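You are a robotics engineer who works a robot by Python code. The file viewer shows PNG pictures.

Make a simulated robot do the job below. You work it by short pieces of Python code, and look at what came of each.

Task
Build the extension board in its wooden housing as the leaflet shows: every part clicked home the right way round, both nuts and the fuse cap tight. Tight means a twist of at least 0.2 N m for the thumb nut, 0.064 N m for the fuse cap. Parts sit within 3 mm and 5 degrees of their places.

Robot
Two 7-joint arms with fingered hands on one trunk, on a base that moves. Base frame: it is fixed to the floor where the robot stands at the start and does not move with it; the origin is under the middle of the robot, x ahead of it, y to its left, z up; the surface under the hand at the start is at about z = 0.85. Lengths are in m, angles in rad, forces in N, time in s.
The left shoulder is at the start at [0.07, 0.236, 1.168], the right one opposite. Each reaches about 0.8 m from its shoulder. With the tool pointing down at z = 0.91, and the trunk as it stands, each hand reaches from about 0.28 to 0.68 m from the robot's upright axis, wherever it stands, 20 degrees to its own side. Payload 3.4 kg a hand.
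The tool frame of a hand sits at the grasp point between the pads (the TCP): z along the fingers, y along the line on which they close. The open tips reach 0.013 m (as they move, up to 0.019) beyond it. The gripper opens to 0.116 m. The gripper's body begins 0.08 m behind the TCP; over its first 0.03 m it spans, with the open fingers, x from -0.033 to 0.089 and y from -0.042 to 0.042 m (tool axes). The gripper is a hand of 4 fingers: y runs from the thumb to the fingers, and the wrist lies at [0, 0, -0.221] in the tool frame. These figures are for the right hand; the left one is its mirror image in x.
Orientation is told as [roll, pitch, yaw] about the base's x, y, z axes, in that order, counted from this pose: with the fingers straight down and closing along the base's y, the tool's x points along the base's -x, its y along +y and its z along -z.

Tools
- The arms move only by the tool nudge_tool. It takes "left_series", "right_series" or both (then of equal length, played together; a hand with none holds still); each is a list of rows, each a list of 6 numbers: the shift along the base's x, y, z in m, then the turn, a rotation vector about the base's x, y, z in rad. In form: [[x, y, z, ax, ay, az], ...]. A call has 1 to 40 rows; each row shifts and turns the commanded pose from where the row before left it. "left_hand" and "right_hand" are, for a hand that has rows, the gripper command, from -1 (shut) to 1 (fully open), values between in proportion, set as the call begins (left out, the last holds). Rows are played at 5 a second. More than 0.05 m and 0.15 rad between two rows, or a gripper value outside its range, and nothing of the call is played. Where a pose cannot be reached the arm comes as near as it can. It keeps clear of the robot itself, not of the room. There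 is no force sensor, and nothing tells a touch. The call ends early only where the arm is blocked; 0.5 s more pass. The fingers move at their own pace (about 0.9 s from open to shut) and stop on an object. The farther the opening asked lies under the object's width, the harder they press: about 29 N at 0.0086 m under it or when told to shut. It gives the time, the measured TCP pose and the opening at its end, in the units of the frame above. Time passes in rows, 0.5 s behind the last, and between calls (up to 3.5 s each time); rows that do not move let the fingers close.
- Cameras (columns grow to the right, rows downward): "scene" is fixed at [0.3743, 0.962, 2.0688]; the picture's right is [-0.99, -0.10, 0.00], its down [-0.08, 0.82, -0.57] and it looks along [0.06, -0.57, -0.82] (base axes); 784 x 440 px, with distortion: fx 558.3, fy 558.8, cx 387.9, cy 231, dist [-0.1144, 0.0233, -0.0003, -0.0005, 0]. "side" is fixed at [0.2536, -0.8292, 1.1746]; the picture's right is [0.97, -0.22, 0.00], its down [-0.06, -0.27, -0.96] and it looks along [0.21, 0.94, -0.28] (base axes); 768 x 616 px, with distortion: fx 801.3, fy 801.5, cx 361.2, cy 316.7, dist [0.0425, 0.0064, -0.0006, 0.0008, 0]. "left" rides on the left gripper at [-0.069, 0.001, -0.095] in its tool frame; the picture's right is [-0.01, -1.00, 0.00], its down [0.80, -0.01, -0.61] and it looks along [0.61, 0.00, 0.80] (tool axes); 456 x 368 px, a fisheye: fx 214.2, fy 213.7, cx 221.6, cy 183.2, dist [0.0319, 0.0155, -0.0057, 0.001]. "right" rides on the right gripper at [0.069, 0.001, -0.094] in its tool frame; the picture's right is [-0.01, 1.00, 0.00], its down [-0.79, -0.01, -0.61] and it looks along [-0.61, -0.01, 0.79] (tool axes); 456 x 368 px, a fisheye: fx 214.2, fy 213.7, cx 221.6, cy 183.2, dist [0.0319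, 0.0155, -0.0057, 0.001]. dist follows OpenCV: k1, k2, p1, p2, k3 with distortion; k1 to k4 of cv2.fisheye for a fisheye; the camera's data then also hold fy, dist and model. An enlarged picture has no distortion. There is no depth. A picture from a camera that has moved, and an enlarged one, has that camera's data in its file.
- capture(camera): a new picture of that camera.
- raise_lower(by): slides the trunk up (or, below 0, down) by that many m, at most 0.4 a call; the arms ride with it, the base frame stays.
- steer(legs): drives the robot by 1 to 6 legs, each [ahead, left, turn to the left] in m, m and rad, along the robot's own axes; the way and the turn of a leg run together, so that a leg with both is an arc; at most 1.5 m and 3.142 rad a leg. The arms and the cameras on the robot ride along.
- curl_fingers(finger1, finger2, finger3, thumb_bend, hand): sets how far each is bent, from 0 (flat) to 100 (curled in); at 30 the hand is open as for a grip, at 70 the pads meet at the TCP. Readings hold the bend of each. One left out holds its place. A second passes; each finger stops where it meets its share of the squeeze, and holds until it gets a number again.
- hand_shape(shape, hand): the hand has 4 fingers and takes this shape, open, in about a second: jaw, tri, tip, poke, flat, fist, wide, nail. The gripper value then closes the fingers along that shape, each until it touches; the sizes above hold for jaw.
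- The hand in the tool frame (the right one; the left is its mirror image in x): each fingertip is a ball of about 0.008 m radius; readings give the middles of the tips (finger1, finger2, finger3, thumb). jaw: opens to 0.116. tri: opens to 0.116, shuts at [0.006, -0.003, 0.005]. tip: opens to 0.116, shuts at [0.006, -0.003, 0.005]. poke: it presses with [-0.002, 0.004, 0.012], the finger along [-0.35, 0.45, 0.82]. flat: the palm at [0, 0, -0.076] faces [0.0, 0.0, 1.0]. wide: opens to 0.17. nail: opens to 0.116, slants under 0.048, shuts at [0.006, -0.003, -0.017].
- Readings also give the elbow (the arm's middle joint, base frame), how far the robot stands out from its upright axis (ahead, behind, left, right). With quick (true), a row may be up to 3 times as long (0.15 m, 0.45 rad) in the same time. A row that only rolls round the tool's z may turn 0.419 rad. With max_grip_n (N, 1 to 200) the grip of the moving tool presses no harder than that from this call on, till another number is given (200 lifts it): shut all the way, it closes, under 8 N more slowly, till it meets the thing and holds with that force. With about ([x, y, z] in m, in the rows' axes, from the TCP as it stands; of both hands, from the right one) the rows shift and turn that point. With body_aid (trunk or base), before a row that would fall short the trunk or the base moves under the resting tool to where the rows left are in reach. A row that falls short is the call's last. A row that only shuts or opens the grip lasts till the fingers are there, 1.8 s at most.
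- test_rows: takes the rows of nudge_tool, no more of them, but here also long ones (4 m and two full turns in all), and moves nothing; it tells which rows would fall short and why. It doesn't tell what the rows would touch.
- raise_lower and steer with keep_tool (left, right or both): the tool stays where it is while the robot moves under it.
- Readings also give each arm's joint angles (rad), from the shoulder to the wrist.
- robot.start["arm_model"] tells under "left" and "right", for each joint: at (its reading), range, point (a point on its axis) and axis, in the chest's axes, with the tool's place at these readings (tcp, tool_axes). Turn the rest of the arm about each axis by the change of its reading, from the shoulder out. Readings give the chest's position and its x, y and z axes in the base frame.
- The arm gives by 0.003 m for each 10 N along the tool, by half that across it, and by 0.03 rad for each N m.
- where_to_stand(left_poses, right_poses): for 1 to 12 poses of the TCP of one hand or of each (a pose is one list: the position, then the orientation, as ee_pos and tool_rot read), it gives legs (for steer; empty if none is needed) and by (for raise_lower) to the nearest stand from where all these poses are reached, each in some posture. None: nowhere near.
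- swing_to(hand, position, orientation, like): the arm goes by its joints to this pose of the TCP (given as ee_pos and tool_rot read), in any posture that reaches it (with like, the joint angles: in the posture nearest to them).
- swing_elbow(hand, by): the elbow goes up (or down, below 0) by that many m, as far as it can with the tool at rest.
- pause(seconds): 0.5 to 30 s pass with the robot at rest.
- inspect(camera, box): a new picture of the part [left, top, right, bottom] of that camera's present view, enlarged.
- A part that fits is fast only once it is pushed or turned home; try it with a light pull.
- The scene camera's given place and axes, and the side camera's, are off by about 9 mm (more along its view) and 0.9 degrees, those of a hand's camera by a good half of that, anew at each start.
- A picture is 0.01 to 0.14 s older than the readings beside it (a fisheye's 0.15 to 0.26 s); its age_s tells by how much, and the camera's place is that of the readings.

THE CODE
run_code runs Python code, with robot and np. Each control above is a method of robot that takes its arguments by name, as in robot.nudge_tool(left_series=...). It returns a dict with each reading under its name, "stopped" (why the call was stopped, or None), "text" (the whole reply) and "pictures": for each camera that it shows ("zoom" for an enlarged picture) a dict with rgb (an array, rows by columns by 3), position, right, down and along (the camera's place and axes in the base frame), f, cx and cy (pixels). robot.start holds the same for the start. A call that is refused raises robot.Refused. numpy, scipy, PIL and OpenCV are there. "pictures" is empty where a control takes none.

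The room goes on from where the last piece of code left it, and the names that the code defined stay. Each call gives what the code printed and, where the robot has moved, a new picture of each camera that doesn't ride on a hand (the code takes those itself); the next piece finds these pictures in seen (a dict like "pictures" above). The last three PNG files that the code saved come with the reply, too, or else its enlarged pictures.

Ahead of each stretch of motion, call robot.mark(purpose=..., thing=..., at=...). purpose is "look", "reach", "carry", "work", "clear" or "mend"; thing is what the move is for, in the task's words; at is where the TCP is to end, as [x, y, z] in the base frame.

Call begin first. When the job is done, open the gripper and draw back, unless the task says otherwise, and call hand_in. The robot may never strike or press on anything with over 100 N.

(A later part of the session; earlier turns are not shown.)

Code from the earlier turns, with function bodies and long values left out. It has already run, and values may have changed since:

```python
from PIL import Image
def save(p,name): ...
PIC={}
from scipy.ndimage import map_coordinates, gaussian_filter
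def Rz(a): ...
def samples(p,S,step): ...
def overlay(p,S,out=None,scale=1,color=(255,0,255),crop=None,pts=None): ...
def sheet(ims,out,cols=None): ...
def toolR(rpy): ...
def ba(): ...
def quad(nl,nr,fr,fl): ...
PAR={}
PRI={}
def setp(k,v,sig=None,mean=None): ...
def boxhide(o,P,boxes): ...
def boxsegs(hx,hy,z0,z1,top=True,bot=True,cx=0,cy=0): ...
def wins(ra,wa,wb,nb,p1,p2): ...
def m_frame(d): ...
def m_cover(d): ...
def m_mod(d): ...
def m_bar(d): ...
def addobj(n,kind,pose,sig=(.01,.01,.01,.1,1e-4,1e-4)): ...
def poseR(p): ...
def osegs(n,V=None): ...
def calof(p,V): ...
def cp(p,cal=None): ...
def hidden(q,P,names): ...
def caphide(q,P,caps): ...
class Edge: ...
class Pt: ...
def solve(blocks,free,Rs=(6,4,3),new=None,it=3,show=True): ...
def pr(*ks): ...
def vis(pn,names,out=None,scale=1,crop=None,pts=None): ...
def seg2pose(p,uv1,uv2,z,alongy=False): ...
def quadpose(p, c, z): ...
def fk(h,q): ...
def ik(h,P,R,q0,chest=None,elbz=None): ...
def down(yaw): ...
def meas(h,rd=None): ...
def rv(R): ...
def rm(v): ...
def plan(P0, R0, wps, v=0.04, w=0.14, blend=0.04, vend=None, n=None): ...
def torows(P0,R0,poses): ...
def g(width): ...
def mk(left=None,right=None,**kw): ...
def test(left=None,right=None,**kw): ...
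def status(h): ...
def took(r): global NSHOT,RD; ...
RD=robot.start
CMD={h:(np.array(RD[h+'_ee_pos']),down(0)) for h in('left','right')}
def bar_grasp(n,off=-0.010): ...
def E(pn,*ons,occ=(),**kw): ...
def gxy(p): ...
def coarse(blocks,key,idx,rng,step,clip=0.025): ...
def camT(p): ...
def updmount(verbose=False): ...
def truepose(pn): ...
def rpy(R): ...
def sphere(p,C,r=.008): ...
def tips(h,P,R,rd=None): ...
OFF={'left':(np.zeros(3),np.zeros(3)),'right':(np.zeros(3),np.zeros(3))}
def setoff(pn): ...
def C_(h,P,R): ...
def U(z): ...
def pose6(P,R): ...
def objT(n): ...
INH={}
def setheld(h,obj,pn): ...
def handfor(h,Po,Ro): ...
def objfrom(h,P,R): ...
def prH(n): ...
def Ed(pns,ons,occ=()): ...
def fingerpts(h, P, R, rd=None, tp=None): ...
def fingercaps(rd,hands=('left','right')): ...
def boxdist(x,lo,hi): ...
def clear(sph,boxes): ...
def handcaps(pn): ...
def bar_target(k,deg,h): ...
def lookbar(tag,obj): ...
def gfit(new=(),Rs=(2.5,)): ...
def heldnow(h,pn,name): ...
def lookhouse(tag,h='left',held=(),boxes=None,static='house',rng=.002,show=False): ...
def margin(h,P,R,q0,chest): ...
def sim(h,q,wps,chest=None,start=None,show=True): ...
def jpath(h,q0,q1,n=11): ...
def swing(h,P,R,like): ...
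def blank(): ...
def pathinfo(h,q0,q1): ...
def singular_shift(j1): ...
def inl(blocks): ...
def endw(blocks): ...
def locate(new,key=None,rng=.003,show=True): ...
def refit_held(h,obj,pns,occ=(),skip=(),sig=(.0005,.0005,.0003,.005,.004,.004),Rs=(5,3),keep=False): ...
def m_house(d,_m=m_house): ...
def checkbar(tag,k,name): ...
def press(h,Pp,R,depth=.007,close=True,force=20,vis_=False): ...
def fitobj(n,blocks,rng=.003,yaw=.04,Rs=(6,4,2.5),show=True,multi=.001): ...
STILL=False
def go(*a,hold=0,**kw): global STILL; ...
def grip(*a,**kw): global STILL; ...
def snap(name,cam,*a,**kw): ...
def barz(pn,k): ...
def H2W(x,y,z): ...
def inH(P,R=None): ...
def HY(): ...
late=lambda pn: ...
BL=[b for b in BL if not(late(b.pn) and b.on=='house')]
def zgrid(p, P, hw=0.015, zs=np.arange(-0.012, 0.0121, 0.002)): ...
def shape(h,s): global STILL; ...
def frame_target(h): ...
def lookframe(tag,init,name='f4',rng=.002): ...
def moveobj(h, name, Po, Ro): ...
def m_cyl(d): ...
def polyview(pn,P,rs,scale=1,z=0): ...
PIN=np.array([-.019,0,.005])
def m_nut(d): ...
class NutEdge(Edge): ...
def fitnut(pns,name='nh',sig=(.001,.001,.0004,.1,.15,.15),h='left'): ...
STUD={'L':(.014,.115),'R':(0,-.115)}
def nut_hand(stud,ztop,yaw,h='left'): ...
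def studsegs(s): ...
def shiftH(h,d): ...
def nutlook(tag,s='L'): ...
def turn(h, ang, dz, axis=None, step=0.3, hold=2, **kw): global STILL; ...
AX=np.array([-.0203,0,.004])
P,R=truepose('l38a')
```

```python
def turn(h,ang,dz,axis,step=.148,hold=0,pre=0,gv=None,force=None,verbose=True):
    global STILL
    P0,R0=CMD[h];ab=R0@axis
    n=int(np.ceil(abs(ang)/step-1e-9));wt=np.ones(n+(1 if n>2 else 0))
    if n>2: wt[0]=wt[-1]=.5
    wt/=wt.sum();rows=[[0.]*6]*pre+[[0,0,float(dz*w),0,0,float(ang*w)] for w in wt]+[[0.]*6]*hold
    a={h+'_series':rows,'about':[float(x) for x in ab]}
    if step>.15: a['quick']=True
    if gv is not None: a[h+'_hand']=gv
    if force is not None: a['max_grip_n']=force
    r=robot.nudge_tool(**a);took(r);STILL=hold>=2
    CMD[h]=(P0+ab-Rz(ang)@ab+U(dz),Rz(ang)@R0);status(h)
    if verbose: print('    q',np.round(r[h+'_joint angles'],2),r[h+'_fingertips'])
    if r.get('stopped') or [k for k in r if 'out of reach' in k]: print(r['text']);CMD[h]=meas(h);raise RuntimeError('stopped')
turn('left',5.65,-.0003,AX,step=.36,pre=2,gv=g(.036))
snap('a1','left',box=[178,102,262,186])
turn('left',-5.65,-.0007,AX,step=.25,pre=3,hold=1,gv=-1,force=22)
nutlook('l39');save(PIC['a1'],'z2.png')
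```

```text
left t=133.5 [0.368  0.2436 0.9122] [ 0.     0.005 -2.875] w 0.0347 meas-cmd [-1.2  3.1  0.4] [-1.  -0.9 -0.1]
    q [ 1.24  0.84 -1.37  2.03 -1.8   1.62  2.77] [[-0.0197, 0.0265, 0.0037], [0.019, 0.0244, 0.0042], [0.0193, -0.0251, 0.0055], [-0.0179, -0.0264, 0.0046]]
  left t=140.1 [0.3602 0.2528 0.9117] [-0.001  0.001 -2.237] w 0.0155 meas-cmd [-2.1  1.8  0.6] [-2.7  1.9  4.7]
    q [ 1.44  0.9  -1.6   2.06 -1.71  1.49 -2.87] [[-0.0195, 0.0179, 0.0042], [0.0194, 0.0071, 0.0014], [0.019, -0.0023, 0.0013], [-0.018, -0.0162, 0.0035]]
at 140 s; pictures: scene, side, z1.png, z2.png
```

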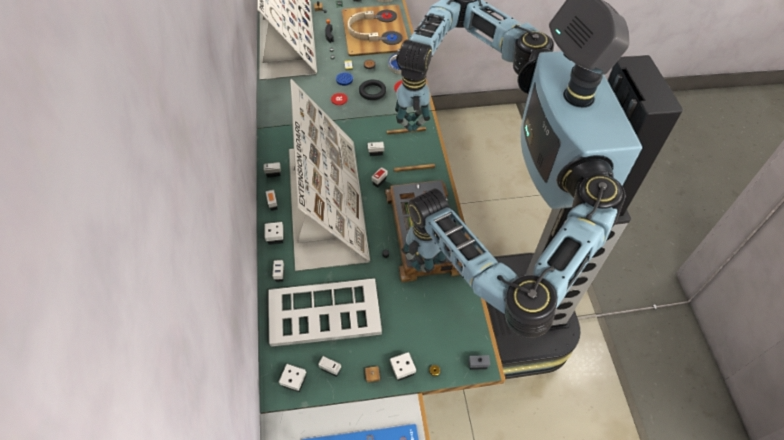

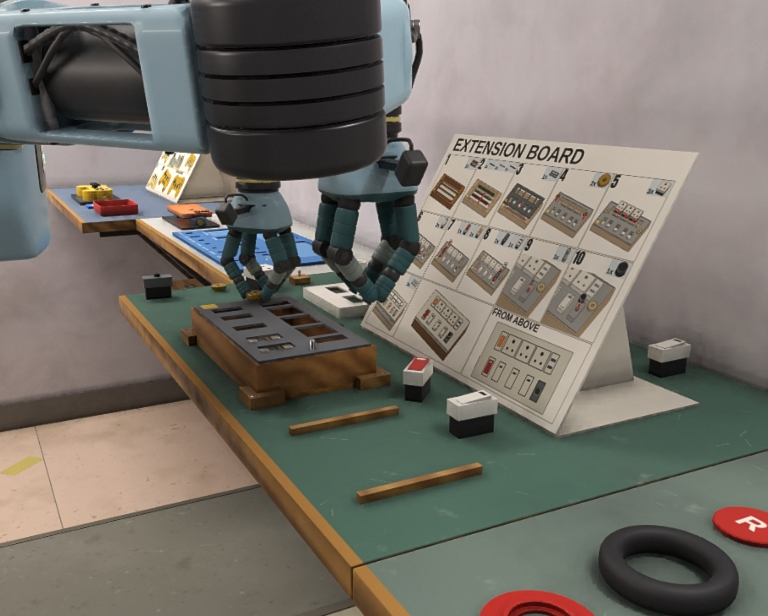

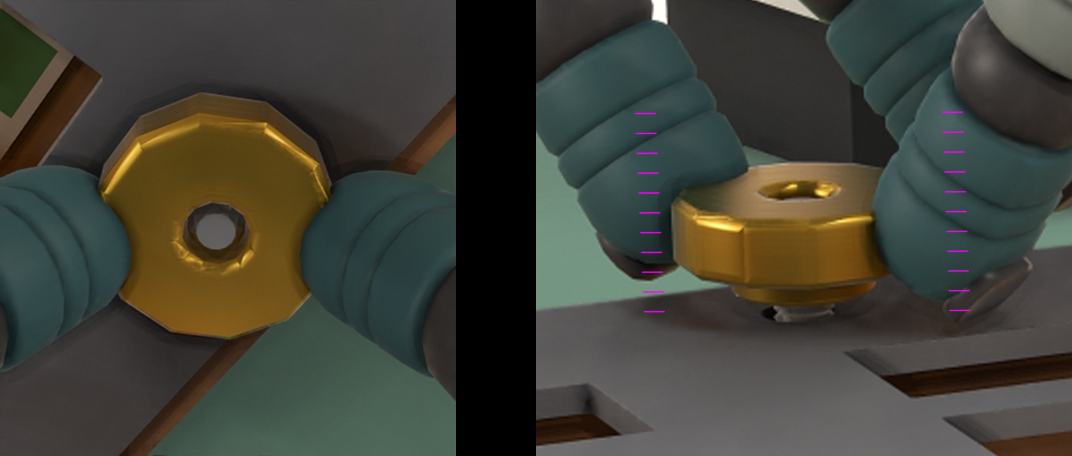

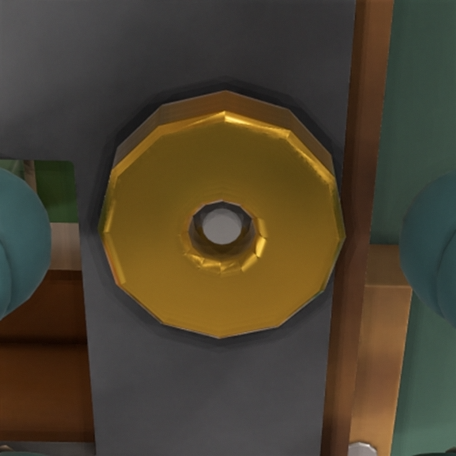

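```python
ims=[]
for k,dz in enumerate((-.0006,-.0001)):
    turn('left',5.65,0,AX,step=.36,pre=2,gv=g(.036),verbose=False)
    turn('left',-5.65,dz,AX,step=.25,pre=3,hold=1,gv=-1,force=22)
    nutlook('l4%d'%k);ims.append(np.array(Image.open('z1.png')))
sheet(ims,'z1.png',1)
```

```text
left t=145.2 [0.3674 0.2423 0.9129] [ 0.002  0.003 -2.874] w 0.0355 meas-cmd [-1.8  1.8  1.8] [-3.4  0.5  0.9]
  left t=151.9 [0.3609 0.2529 0.9125] [-0.007  0.005 -2.238] w 0.0123 meas-cmd [-1.4  1.9  2. ] [4.1 4.2 3.7]
    q [ 1.45  0.89 -1.61  2.06 -1.7   1.5  -2.87] [[-0.019, 0.0167, 0.0039], [0.0192, 0.004, 0.0043], [0.0193, -0.0046, 0.0037], [-0.018, -0.0165, 0.0044]]
  left t=157.1 [0.3674 0.2434 0.9121] [ 0.002  0.003 -2.871] w 0.0355 meas-cmd [-1.8  2.9  1.6] [-3.4  0.5  3.9]
  left t=164.0 [0.36   0.2538 0.9122] [-0.001  0.006 -2.237] w 0.0117 meas-cmd [-2.3  2.8  1.8] [ 1.2 -1.2  4.7]
    q [ 1.46  0.9  -1.61  2.06 -1.7   1.5  -2.86] [[-0.0183, 0.018, 0.0042], [0.0193, 0.0044, 0.0034], [0.0193, -0.0049, 0.0037], [-0.0193, -0.0151, 0.0036]]
at 164 s; pictures: scene, side, z1.png
```

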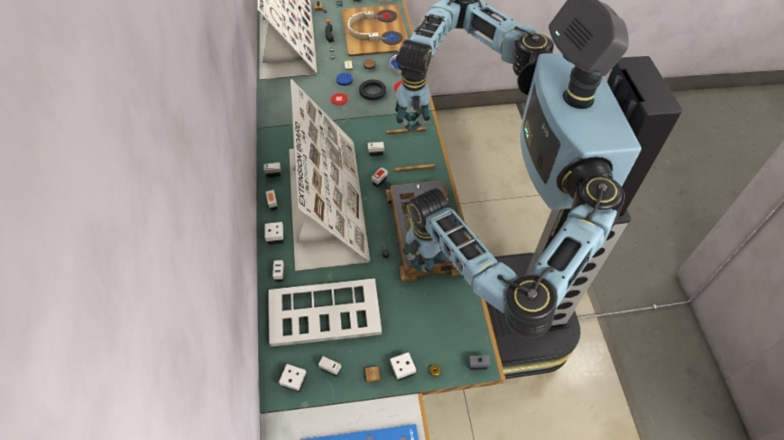

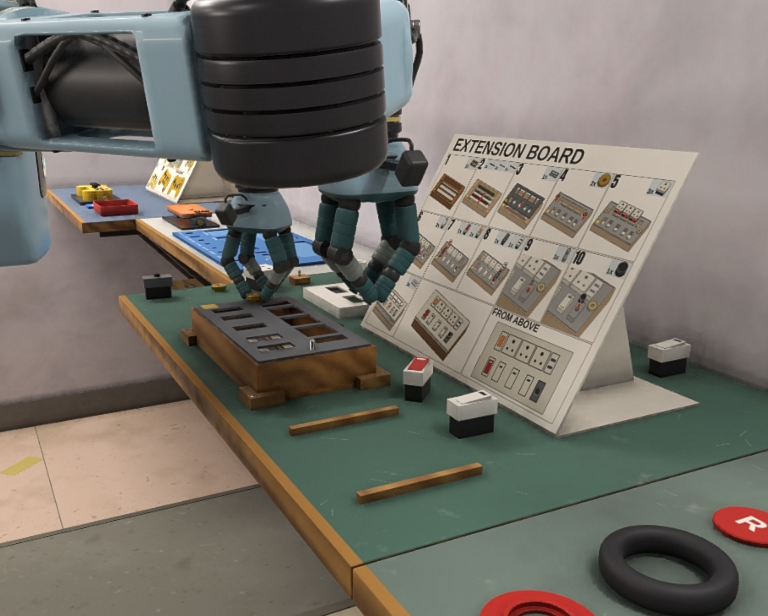

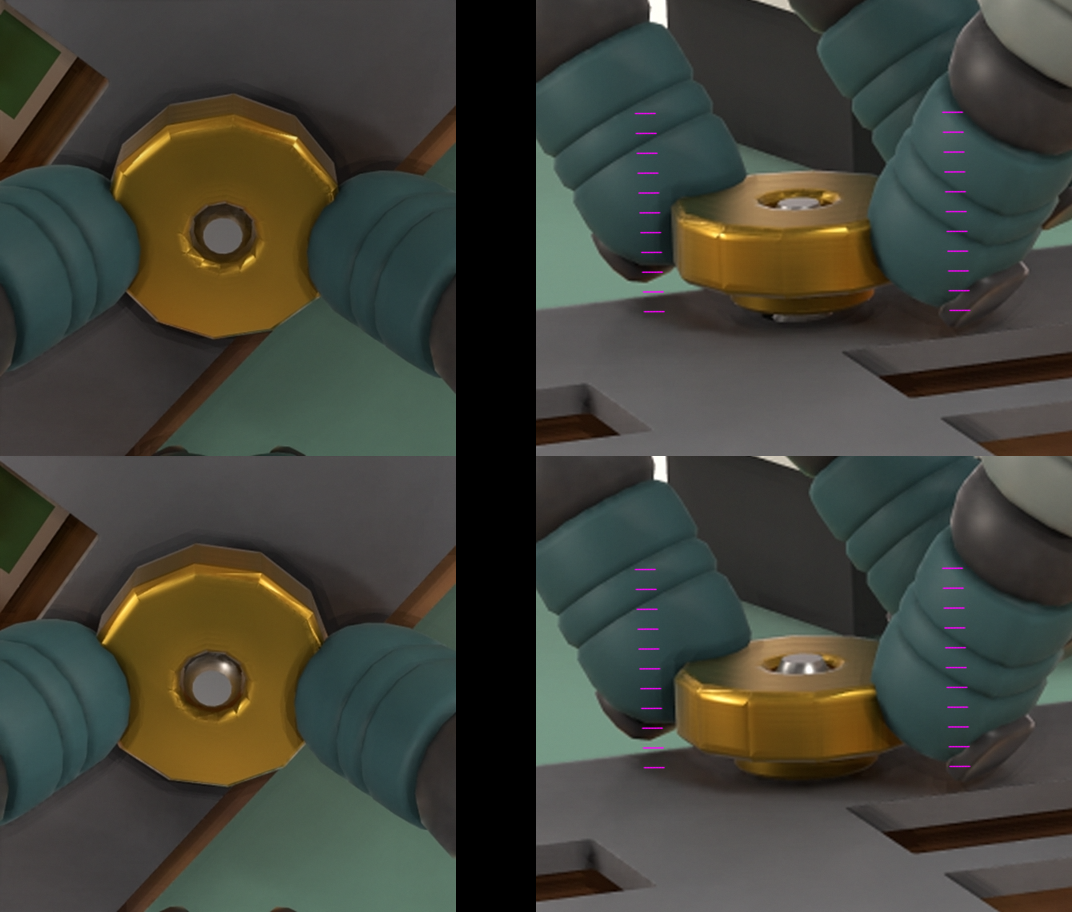

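```python
turn('left',5.65,0,AX,step=.36,pre=2,gv=g(.036),verbose=False)
turn('left',-2.0,0,AX,step=.2,pre=3,hold=2,gv=-1,force=200)
NB=[[130,0,280,100],[260,0,400,120],[130,190,300,300],[40,0,170,120]]
def house_now(tag):
    # where the frame (and with it the housing) is, from the fixed cameras
    snap(tag+'D','side',H2W(0,-.04,.0),70);snap(tag+'S','scene',H2W(0,0,.0),48)
    addobj('f5','frame',PAR['P:f5'].copy(),(.002,.002,.0001,.01,1e-4,1e-4));b=Ed([tag+'D',tag+'S'],'f5');solve(b,['P:f5'],Rs=(6,4,2.5),show=False)
    x,e=inH(*objT('f5'));print(' frame at',np.round(x[:2]*1000,2),round(e[2]*1000,1),np.round([np.median(np.abs(k.res(PAR)))*.7 for k in b],2))
NUTLOG=[]
def nutstate(tag,s='L',h='left'):
    house_now(tag);ns=lookhouse(tag,h=h,boxes=NB,static='f5',rng=.002)
    snap(tag+'n',h,box=[178,102,262,186]);handcaps(tag+'n');P,R=truepose(tag+'a');hy=rpy(R)[2];best=None
    for a in np.arange(0,30,5):
        addobj('ns','nut',np.r_[H2W(*STUD[s],.013),hy+np.radians(a)],(.002,.002,.0002,.5,.003,.003));b=[NutEdge(tag+'n','ns')];solve(b,['P:ns'],Rs=(10,6,3),show=False,it=2);sc=endw(b)
        if best is None or sc>best[0]: best=(sc,PAR['P:ns'].copy())
    PAR['P:ns']=best[1];ny=np.degrees(best[1][3]);print(' hand yaw %.1f  nut mod30 %.1f  nut-hand mod30 %.1f  yaw give %.1f mrad (reading %.1f)  score %.0f'%(np.degrees(hy),ny%30,(ny-np.degrees(hy))%30,OFF[h][1][2]*1000,rv(meas(h)[1]@CMD[h][1].T)[2]*1000,best[0]))
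    return overlay(PIC[tag+'n'],list(osegs('ns'))[:24:2])
im1=nutstate('l42')
turn('left',-.6,0,AX,hold=2);im2=nutstate('l43');sheet([im1,im2],'z1.png')
```

```text
left t=169.3 [0.3679 0.2427 0.9121] [ 0.003  0.001 -2.87 ] w 0.0364 meas-cmd [-1.3  2.2  1.7] [-4.9  2.1  4.9]
  left t=173.3 [0.3461 0.2175 0.9153] [-0.002 -0.003  1.405] w 0.0112 meas-cmd [-0.3  2.4  4.9] [ 7.1 -2.  -3.3]
    q [ 1.32  0.82 -1.47  2.12 -1.77  1.59  0.89] [[-0.0192, 0.0106, 0.0024], [0.0194, 0.0059, 0.0034], [0.0184, -0.0026, 0.0034], [-0.0181, -0.0103, 0.001]]
 frame at [-0.99  0.04] 2.3 [0.12 0.41]
 fit [0.18 0.55 0.17] [-2.1  0.8  1.1 -3.7  5.2 -7.4]
 true left [0.3453 0.215  0.9167] [-0.0015  0.0008  1.4157] true-cmd [-1.1  -0.09  6.34] [ 3.4 -0.8  7.3]
 hand yaw 81.1  nut mod30 13.0  nut-hand mod30 21.9  yaw give 7.3 mrad (reading -3.3)  score 20
  left t=175.0 [0.3349 0.2224 0.916 ] [-0.001 -0.001  0.809] w 0.0111 meas-cmd [-0.8  1.9  5.6] [ 4.  -3.6  0.7]
    q [ 1.36  0.86 -1.51  2.16 -1.75  1.56  0.3 ] [[-0.0192, 0.0106, 0.0024], [0.0194, 0.0059, 0.0034], [0.0184, -0.0026, 0.0034], [-0.0187, -0.01, 0.0004]]
 frame at [-1.    0.06] 2.5 [0.12 0.4 ]
 fit [0.47 0.31 0.16] [-2.1  2.4  0.6  5.4 10.5 -9.5]
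 true left [0.3342 0.2202 0.9162] [-0.0045 -0.0064  0.8201] true-cmd [-1.44 -0.32  5.88] [ 5.6 -9.8 11.8]
 hand yaw 47.0  nut mod30 7.9  nut-hand mod30 20.9  yaw give 11.8 mrad (reading 0.7)  score 24
at 175 s; pictures: scene, side, z1.png
```

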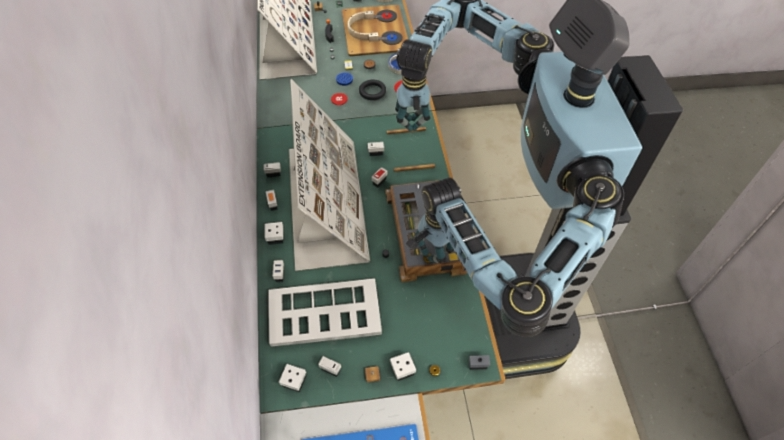

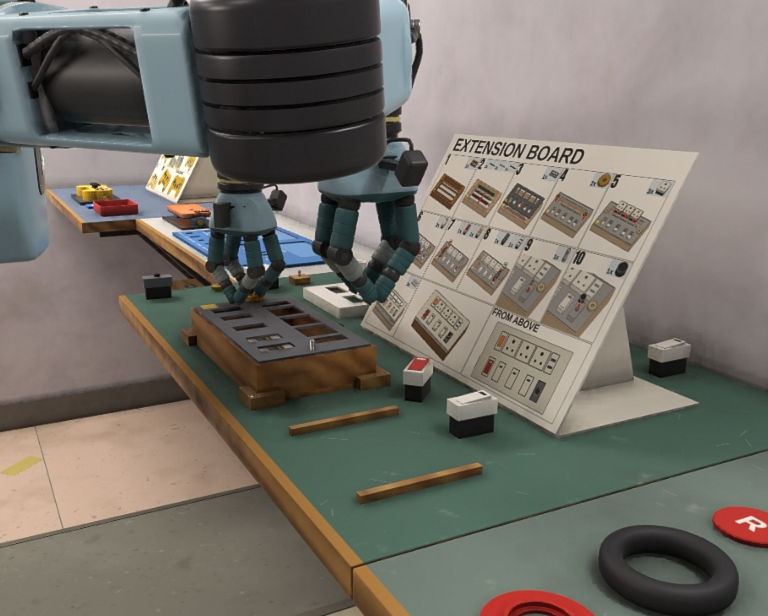

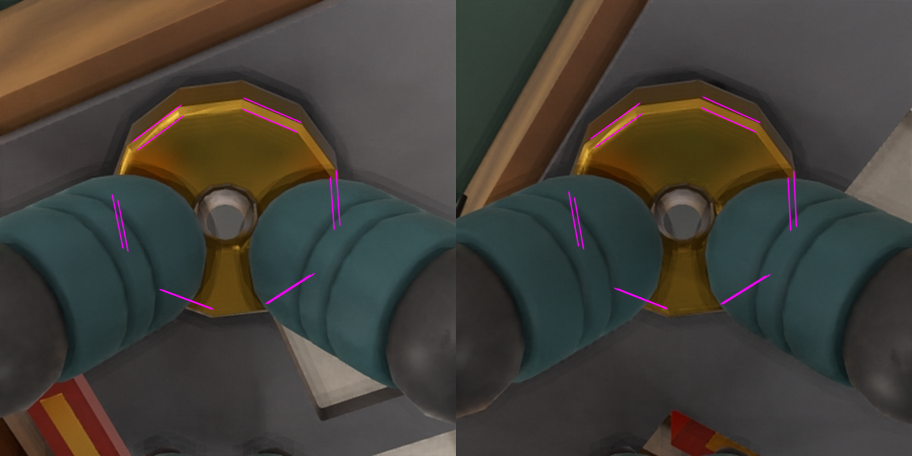

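```python
ims=[]
turn('left',-.4,0,AX,hold=2);ims.append(nutstate('l44'))
turn('left',-.25,0,AX,hold=2);ims.append(nutstate('l45'))
sheet(ims,'z1.png');snap('d45','side',H2W(*STUD['L'],.012),22,'z2.png')
```

```text
left t=176.4 [0.3314 0.2288 0.9152] [ 0.002 -0.001  0.406] w 0.0111 meas-cmd [0.4 1.7 4.8] [ 5.  -3.7 -2.3]
    q [ 1.36  0.89 -1.52  2.18 -1.74  1.55 -0.1 ] [[-0.0192, 0.0106, 0.0024], [0.0194, 0.0059, 0.0034], [0.0184, -0.0026, 0.0034], [-0.0187, -0.01, 0.0004]]
 frame at [-1.02  0.05] 2.3 [0.11 0.44]
 fit [0.38 0.12 0.31] [-0.7  2.1  1.3  0.4  2.5 -3.8]
 true left [0.3295 0.2269 0.9164] [ 0.0021 -0.0016  0.4116] true-cmd [-1.5  -0.17  5.99] [ 5.4 -4.1  3.3]
 hand yaw 23.6  nut mod30 18.3  nut-hand mod30 24.7  yaw give 3.3 mrad (reading -2.3)  score 17
  left t=177.4 [0.3291 0.2325 0.9154] [-0.001 -0.003  0.154] w 0.0111 meas-cmd [-0.5  0.5  5. ] [ 1.3 -7.2 -4.3]
    q [ 1.37  0.91 -1.53  2.19 -1.74  1.55 -0.37] [[-0.0192, 0.0106, 0.0024], [0.0194, 0.0059, 0.0034], [0.0184, -0.0026, 0.0034], [-0.0187, -0.01, 0.0004]]
 frame at [-1.   0.1] 2.1 [0.12 0.46]
 fit [0.35 0.17 0.3 ] [-0.3  1.3  0.7  1.1  2.8 -9.4]
 true left [0.3281 0.2318 0.9163] [ 0.0021 -0.0044  0.1663] true-cmd [-1.53 -0.13  5.98] [ 4.6 -8.1  8. ]
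 hand yaw 9.5  nut mod30 3.0  nut-hand mod30 23.5  yaw give 8.0 mrad (reading -4.3)  score 18
at 177 s; pictures: scene, side, z1.png, z2.png
```

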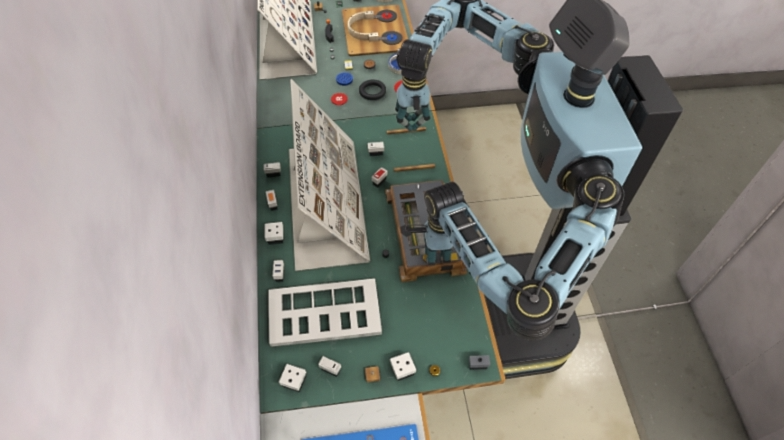

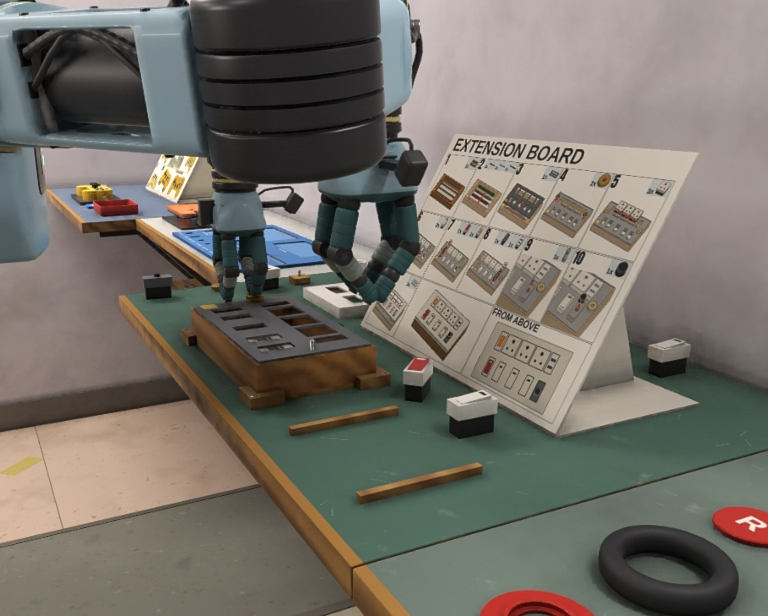

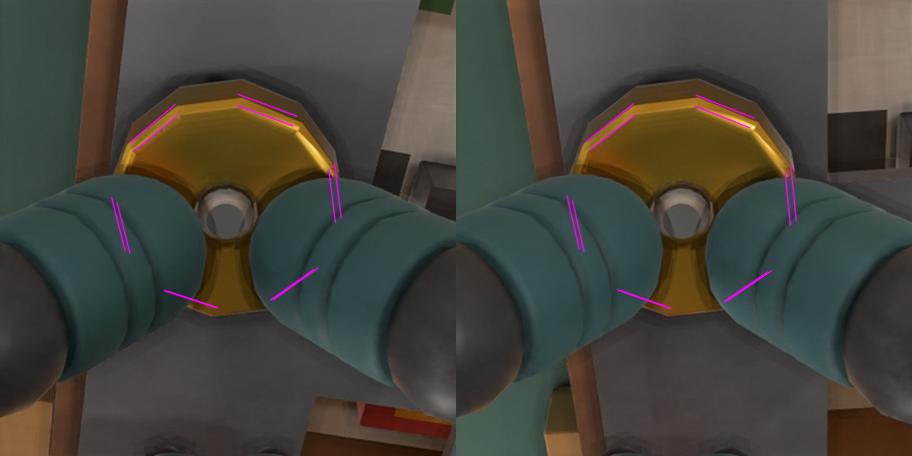

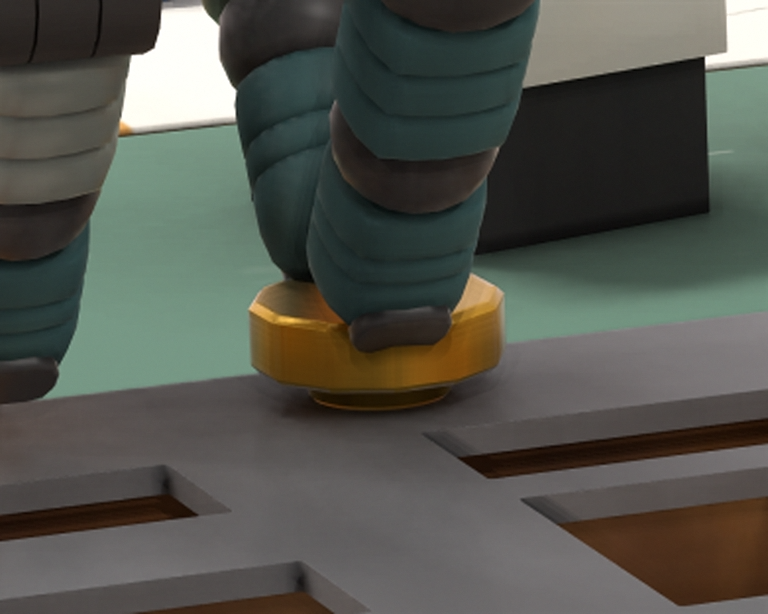

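```python
import io,contextlib
def nutangle(pn):
    # turn of the nut in the hand picture, from the outline of its near half
    a=np.asarray(PIC[pn]['rgb']).astype(float);m=(a[...,0]-a[...,2])/(a.sum(-1)+30);m=gaussian_filter(m,1)
    c=np.array([228,192.]);th=np.radians(np.arange(-68,68.1,1));rr=np.arange(90,135,.25);R_=[]
    for t in th:
        pr_=map_coordinates(m,[c[1]-rr*np.cos(t)*.95,c[0]+rr*np.sin(t)],order=1);R_.append(rr[np.argmin(np.gradient(pr_))])
    R_=np.array(R_);A=np.stack([th*0+1,th,th**2,th**3,np.cos(12*th),np.sin(12*th)],1);w=np.ones(len(th))
    for _ in range(6): x=np.linalg.lstsq(A*w[:,None],R_*w,rcond=None)[0];w=1/np.sqrt(1+((A@x-R_)/.7)**2)
    return round(np.degrees(np.arctan2(x[5],x[4]))/12,1),round(np.hypot(x[4],x[5]),2)
print([nutangle(t+'n') for t in('l42','l43','l44','l45')])
a0=nutangle('l45n')[0];ims=[]
for k in range(5):
    turn('left',-.22,0,AX,hold=2,verbose=False);snap('t%d'%k,'left',box=[178,102,262,186]);a=nutangle('t%d'%k);print('  nut in hand',a,RD['left_fingertips'][0],RD['left_fingertips'][3]);ims.append(PIC['t%d'%k]['rgb'][40:340,80:380])
    if abs((a[0]-a0+15)%30-15)>3: break
sheet(ims,'z1.png')
```

```text
[(np.float64(4.5), np.float64(1.0)), (np.float64(8.8), np.float64(1.68)), (np.float64(-0.9), np.float64(0.95)), (np.float64(-1.3), np.float64(0.95))]
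  left t=178.4 [0.328  0.2379 0.916 ] [-0.002  0.002 -0.067] w 0.0111 meas-cmd [-1.4  1.5  5.6] [-1.  -2.3 -5.3]
  nut in hand (np.float64(-1.6), np.float64(0.96)) [-0.0192, 0.0106, 0.0024] [-0.0187, -0.01, 0.0004]
  left t=179.6 [0.3295 0.241  0.9151] [ 0.    -0.003 -0.284] w 0.011 meas-cmd [-0.7  0.2  4.7] [-0.9 -7.4 -2.3]
  nut in hand (np.float64(-0.7), np.float64(1.09)) [-0.0192, 0.0106, 0.0024] [-0.0187, -0.01, 0.0004]
  left t=180.5 [0.3312 0.2468 0.9156] [ 0.002 -0.001 -0.503] w 0.011 meas-cmd [-0.7  1.9  5.2] [ 0.2 -6.2 -1.3]
  nut in hand (np.float64(2.5), np.float64(0.85)) [-0.0192, 0.0106, 0.0024] [-0.0187, -0.01, 0.0004]
at 181 s; pictures: scene, side, z1.png
```

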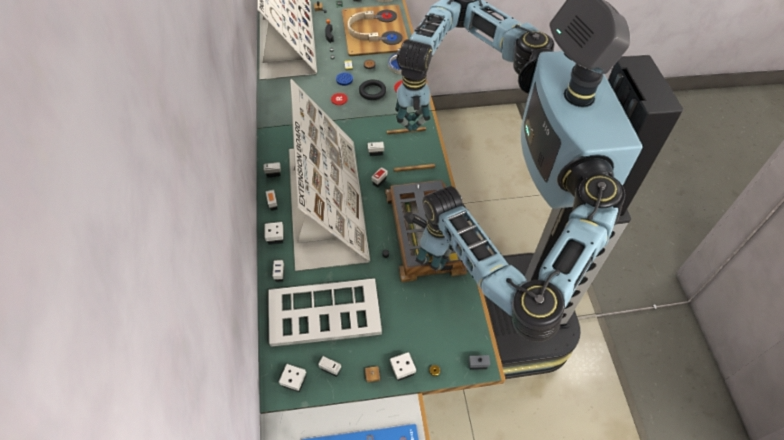

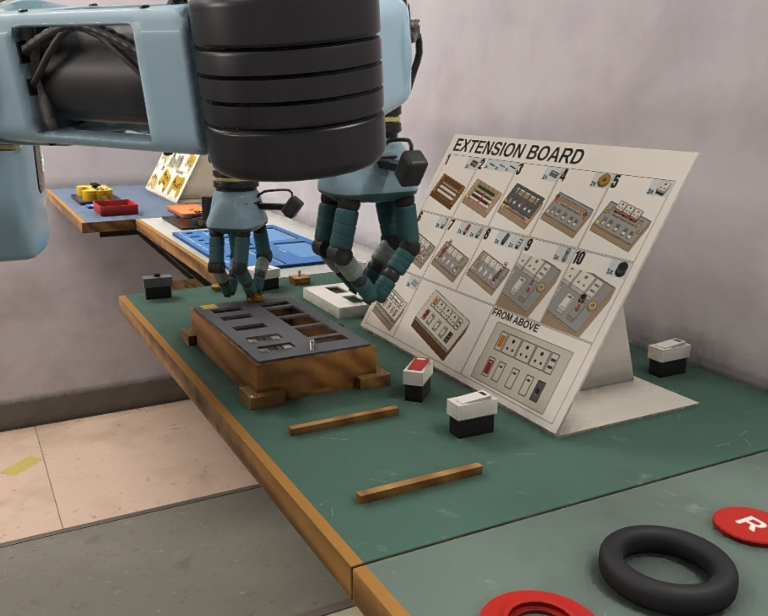

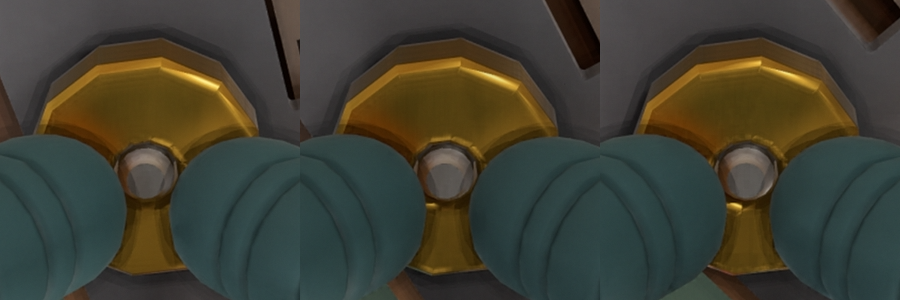

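```python
def corner(pn,y0=70,y1=112,x0=190,x1=285):
    # the kink of the nut's near outline, from two line fits
    a=gaussian_filter(np.asarray(PIC[pn]['rgb']).astype(float),(.8,.8,0));m=(a[...,0]-a[...,2])/(a.sum(-1)+30)
    xs=np.arange(140,316);ys=[]
    for x in xs:
        col=m[55:135,x];gq=np.diff(col);th=np.nonzero(col>np.median(col[:8])+.06)[0]
        i=th[0] if len(th) else 0;lo=max(i-3,0);seg=np.maximum(gq[lo:i+3],0);ys.append(55+lo+(seg*np.arange(len(seg))).sum()/max(seg.sum(),1e-9))
    ys=np.array(ys);best=None
    for cx in np.arange(222,234,1.):
      for ph in np.arange(0,30,.25):
        t=np.radians(ph+30*np.arange(-3,3));px=cx+116*np.sin(t);py=-108*np.cos(t);mod=np.interp(xs,px,py);r=ys-mod;e=np.mean(np.minimum(np.abs(r-np.median(r)),2))
        if best is None or e<best[0]: best=(e,ph,cx)
    return round(float(best[1]),1),round(float(best[0]),2)
print([corner(t) for t in('l42n','l43n','l44n','l45n','t0','t1','t2')])
a0=corner('t2')[0];ims=[]
for k in range(3,7):
    turn('left',-.22,0,AX,hold=2,verbose=False);snap('t%d'%k,'left',box=[178,102,262,186]);a=corner('t%d'%k);print('  nut in hand',a,RD['left_fingertips'][0],RD['left_fingertips'][3]);ims.append(PIC['t%d'%k]['rgb'][40:340,80:380])
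    if abs((a[0]-a0+15)%30-15)>3: break
sheet(ims,'z1.png')
```

```text
[(9.8, 0.92), (8.5, 0.75), (7.2, 0.5), (7.0, 0.59), (6.2, 0.65), (7.0, 0.6), (7.5, 0.62)]
  left t=181.7 [0.3327 0.2493 0.9157] [ 0.    -0.001 -0.723] w 0.011 meas-cmd [-1.7  0.7  5.3] [-2.7 -4.8 -1.3]
  nut in hand (6.5, 0.61) [-0.0192, 0.0106, 0.0024] [-0.0187, -0.01, 0.0004]
  left t=182.6 [0.3364 0.2515 0.9159] [ 0.002 -0.004 -0.934] w 0.011 meas-cmd [-1.3 -0.1  5.5] [-4.9 -7.5  7.7]
  nut in hand (6.2, 0.59) [-0.0192, 0.0106, 0.0024] [-0.0187, -0.01, 0.0004]
  left t=183.5 [0.3402 0.2542 0.9151] [ 0.    -0.001 -1.153] w 0.011 meas-cmd [-1.4  0.4  4.7] [-4.4 -3.2  8.7]
  nut in hand (5.0, 0.55) [-0.0192, 0.0106, 0.0024] [-0.0187, -0.01, 0.0004]
  left t=184.5 [0.3438 0.2567 0.9166] [ 0.    -0.004 -1.374] w 0.011 meas-cmd [-2.1  1.6  6.2] [-8.  -2.7  7.7]
  nut in hand (3.5, 0.57) [-0.0192, 0.0106, 0.0024] [-0.02, -0.0109, 0.0008]
at 185 s; pictures: scene, side, z1.png
```

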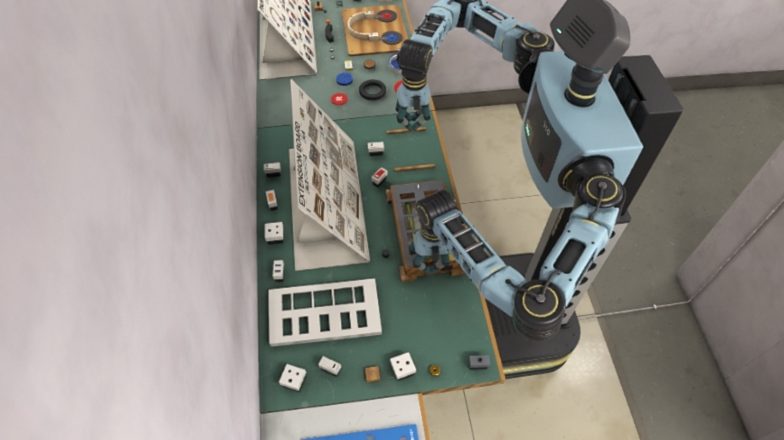

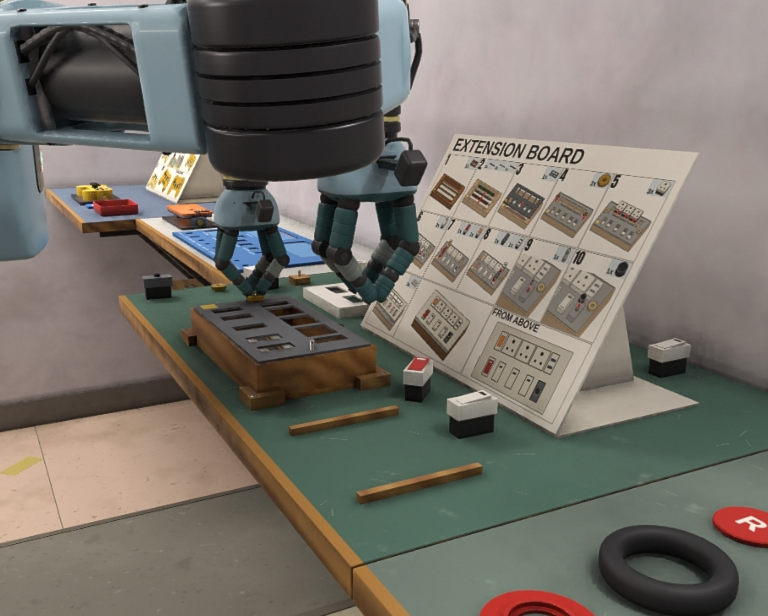

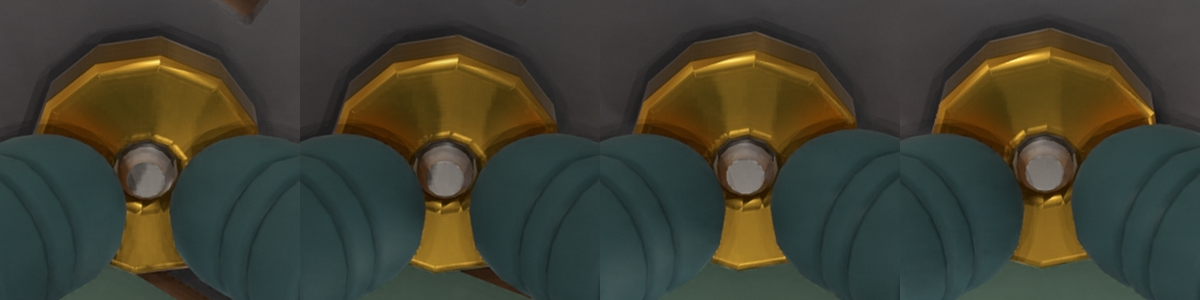

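```python
ims=[];a0=corner('t6')[0]
for k in range(7,11):
    turn('left',-.14,0,AX,hold=2,verbose=False);snap('t%d'%k,'left',box=[178,102,262,186]);a=corner('t%d'%k);print('  nut in hand',a,RD['left_fingertips'][0],RD['left_fingertips'][3]);ims.append(PIC['t%d'%k]['rgb'][40:340,80:380])
    lag=(a0-a[0]+15)%30-15;a0=a[0]
    if abs(lag)>5: break
sheet(ims,'z1.png')
```

```text
left t=185.3 [0.3469 0.2578 0.9154] [-0.002  0.001 -1.509] w 0.0108 meas-cmd [-1.8  2.4  5. ] [-3.4  0.6 12.7]
  nut in hand (1.0, 0.58) [-0.0192, 0.0106, 0.0024] [-0.0213, -0.01, 0.001]
  left t=186.1 [0.3506 0.258  0.9171] [-0.003 -0.004 -1.649] w 0.0107 meas-cmd [-0.9  2.6  6.7] [-8.2  2.5 12.7]
  nut in hand (28.8, 0.53) [-0.019, 0.0107, 0.0017] [-0.0208, -0.011, 0.0013]
  left t=186.9 [0.3528 0.2586 0.9166] [ 0.    -0.002 -1.783] w 0.0105 meas-cmd [-1.5  3.7  6.2] [-6.4  0.3 18.7]
  nut in hand (24.5, 0.78) [-0.019, 0.0107, 0.0017] [-0.0208, -0.011, 0.0013]
  left t=187.8 [0.3557 0.258  0.9171] [-0.004  0.004 -1.924] w 0.0105 meas-cmd [-1.3  3.9  6.7] [ 0.7  2.8 17.7]
  nut in hand (24.8, 1.42) [-0.02, 0.0109, 0.004] [-0.0208, -0.011, 0.0013]
at 188 s; pictures: scene, side, z1.png
```

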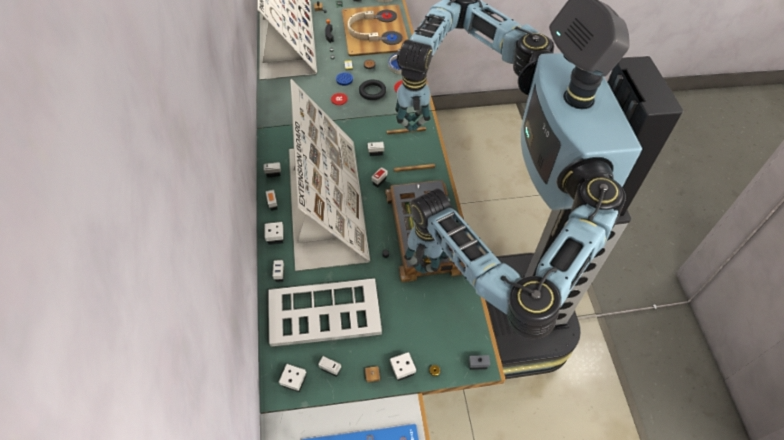

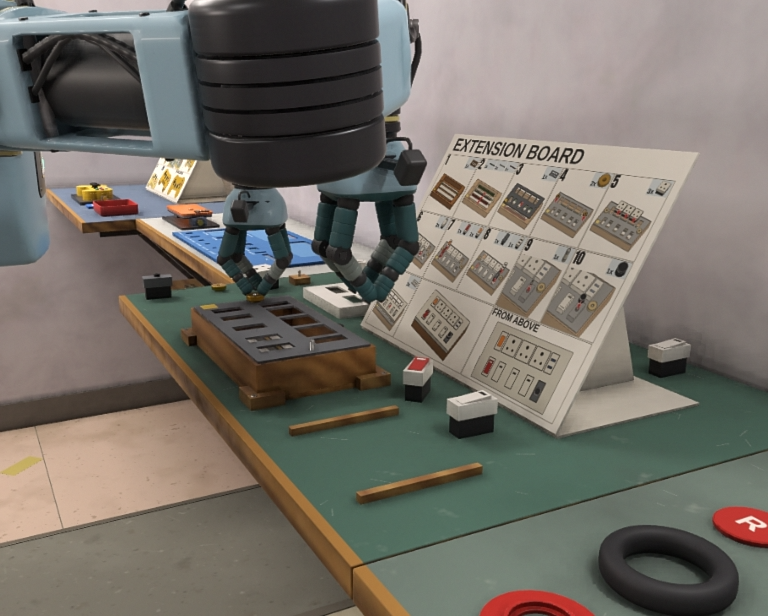

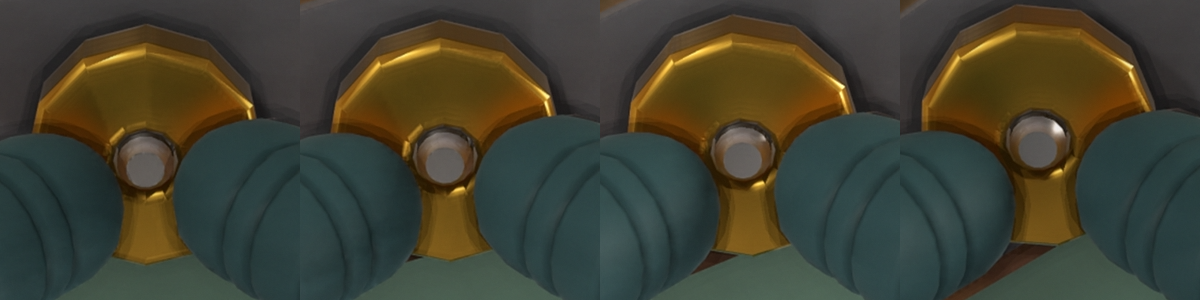

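```python
N2=PAR['P:nut2'][:3].copy();N2[2]=.8596
addobj('n2','nut',np.r_[N2,0],(.001,.001,.0002,.5,1e-4,1e-4));best=None
for a in range(0,30,5):
    PAR['P:n2']=np.r_[N2,np.radians(a),0,0];b=[NutEdge('l31m','n2')];solve(b,['P:n2'],Rs=(8,5,3),show=False);s=endw(b)
    if best is None or s>best[0]: best=(s,PAR['P:n2'].copy())
PAR['P:n2']=best[1];pr('P:n2')
yn=min((best[1][3]+np.radians(15+30*k) for k in range(-12,12)),key=lambda y:abs(y-.35));print(yn)
Rn=down(yn);Pg=np.r_[N2[:2],.8589]-Rn@PIN
robot.mark(purpose='clear',thing='thumb nut',at=(meas('left')[0]+U(.03)).tolist())
OFF['left']=(np.array([-.001,.0005,.001]),np.array([-.001,.002,0]))
go(left=[(CMD['left'][0]+U(.035),None)],lg=g(.036),v=.02,pre=1)
robot.mark(purpose='reach',thing='thumb nut',at=Pg.tolist())
w=[(*C_('left',Pg+U(.08),Rn),1),C_('left',Pg+U(.03),Rn)]
r=test(left=w,w=.145,blend=.02)
if 'every row' in r['text']:
    go(left=w,w=.145,blend=.02,hold=2);snap('l50','left',out='z1.png');snap('d50','side',H2W(*STUD['L'],.012),22,'z2.png')
```

```text
P:n2 [313.  504.5 859.8 507.2  -0.   -0. ] +- [ 0.05  0.04  0.15 12.48  0.1   0.1 ]
0.24535149013557395
  left t=189.8 [0.3557 0.2569 0.9481] [-0.003  0.008 -1.939] w 0.0352 meas-cmd [-1.3  2.8  2.7] [4.1 0.4 2.7]
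    q [ 1.52  0.92 -1.56  2.09 -1.61  1.56 -2.56] elb [0.1516, 0.485, 1.1727]
19 rows: every row is in reach
left fingertips at the last pose, as now bent (base frame): [[0.307, 0.532, 0.89], [0.27, 0.523, 0.89], [0.282, 0.472, 0.89], [0.319, 0.48, 0.89]]
  left t=194.6 [0.2952 0.5043 0.8936] [-0.002  0.001  0.247] w 0.0352 meas-cmd [-0.3  5.   0.7] [-3.2  2.5  1.6]
    q [ 1.31  1.51 -1.53  1.89 -1.65  1.37 -1.17] elb [-0.0038, 0.5189, 1.1788]
at 195 s; pictures: scene, side, z1.png, z2.png
```

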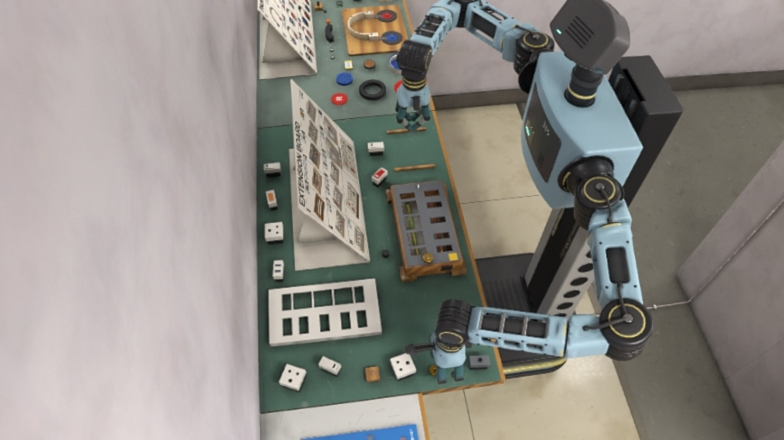

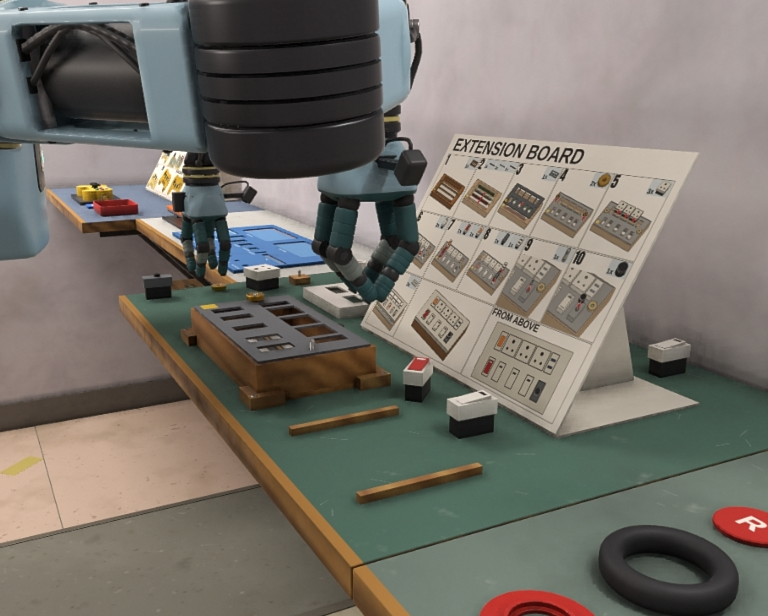

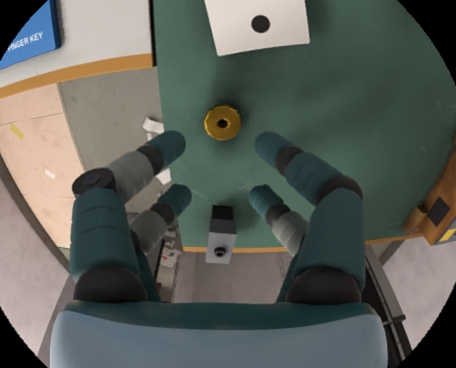

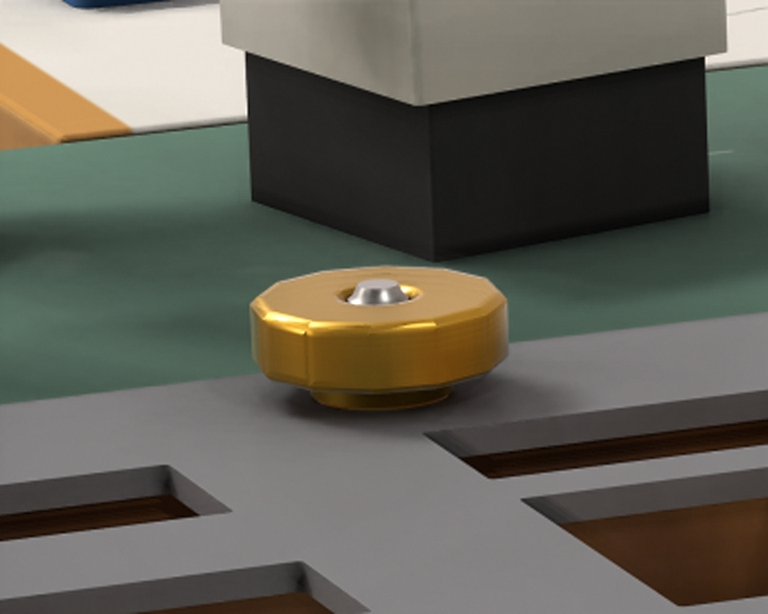

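```python
def locnut(tag,nutname,boxes,static):
    ns=lookhouse(tag,boxes=boxes,static=static,rng=.003)
    snap(tag+'n','left',PAR['P:'+nutname][:3],36);handcaps(tag+'n')
    hb=[b for b in BL if b.pn in ns]+[NutEdge(tag+'n',nutname)];key='S:'+PIC[ns[0]]['shot'];m,s=PRI[key];PRI[key]=(m,s*3);solve(hb,[key],Rs=(6,4,2.5));PRI[key]=(m,s)
    return setoff(ns[0])
locnut('l50','n2',[[190,0,320,70],[185,195,260,275]],'sock3 holder')
go(left=[C_('left',Pg,Rn)],v=.012,hold=2)
P,R=locnut('l51','n2',[[180,0,340,70],[185,200,265,290]],'sock3 holder');print('pinch - nut',(P+R@PIN-PAR['P:n2'][:3])@R*1000)
sheet([overlay(PIC['l51n'],list(osegs('n2'))[:24:2]),vis('l51b',['holder'])],'z1.png')
```

```text
fit [0.03 0.22] [-1.   1.6  0.1  0.6  0.1  0.7]
 true left [0.2936 0.5024 0.8954] [-0.0032  0.0002  0.2469] true-cmd [-1.94  3.06  2.52] [-4.1  1.4  1.6]
l50a/sock3 n105 0.07; l50a/holder n0 0.00; l50b/sock3 n0 0.00; l50b/holder n143 0.28; l50n/n2 n145 1.15
 true left [0.2936 0.5024 0.8953] [-0.0068  0.001   0.2468] true-cmd [-1.95  3.11  2.44] [-7.9  1.3  1.4]
  left t=196.1 [0.2957 0.4996 0.8638] [0.006 0.001 0.249] w 0.0352 meas-cmd [-0.8  2.9  2.3] [-2.3  3.7  5.1]
    q [ 1.26  1.48 -1.56  1.87 -1.7   1.3  -1.14] elb [0.005, 0.5213, 1.1775]
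 fit [0.04 0.36] [-1.3  1.1 -0.2 -0.5 -2.8 -0.7]
 true left [0.2947 0.4989 0.8648] [0.0075 0.0011 0.2471] true-cmd [-1.73  2.25  3.3 ] [-0.8  4.2  3.2]
l51a/sock3 n103 0.07; l51a/holder n0 0.00; l51b/sock3 n0 0.00; l51b/holder n129 0.40; l51n/n2 n176 1.01
 true left [0.2947 0.4988 0.8647] [0.0022 0.0022 0.247 ] true-cmd [-1.75  2.15  3.23] [-6.2  4.   3. ]
pinch - nut [ 0.1431 -1.0128  0.1136]
at 196 s; pictures: scene, side, z1.png
```

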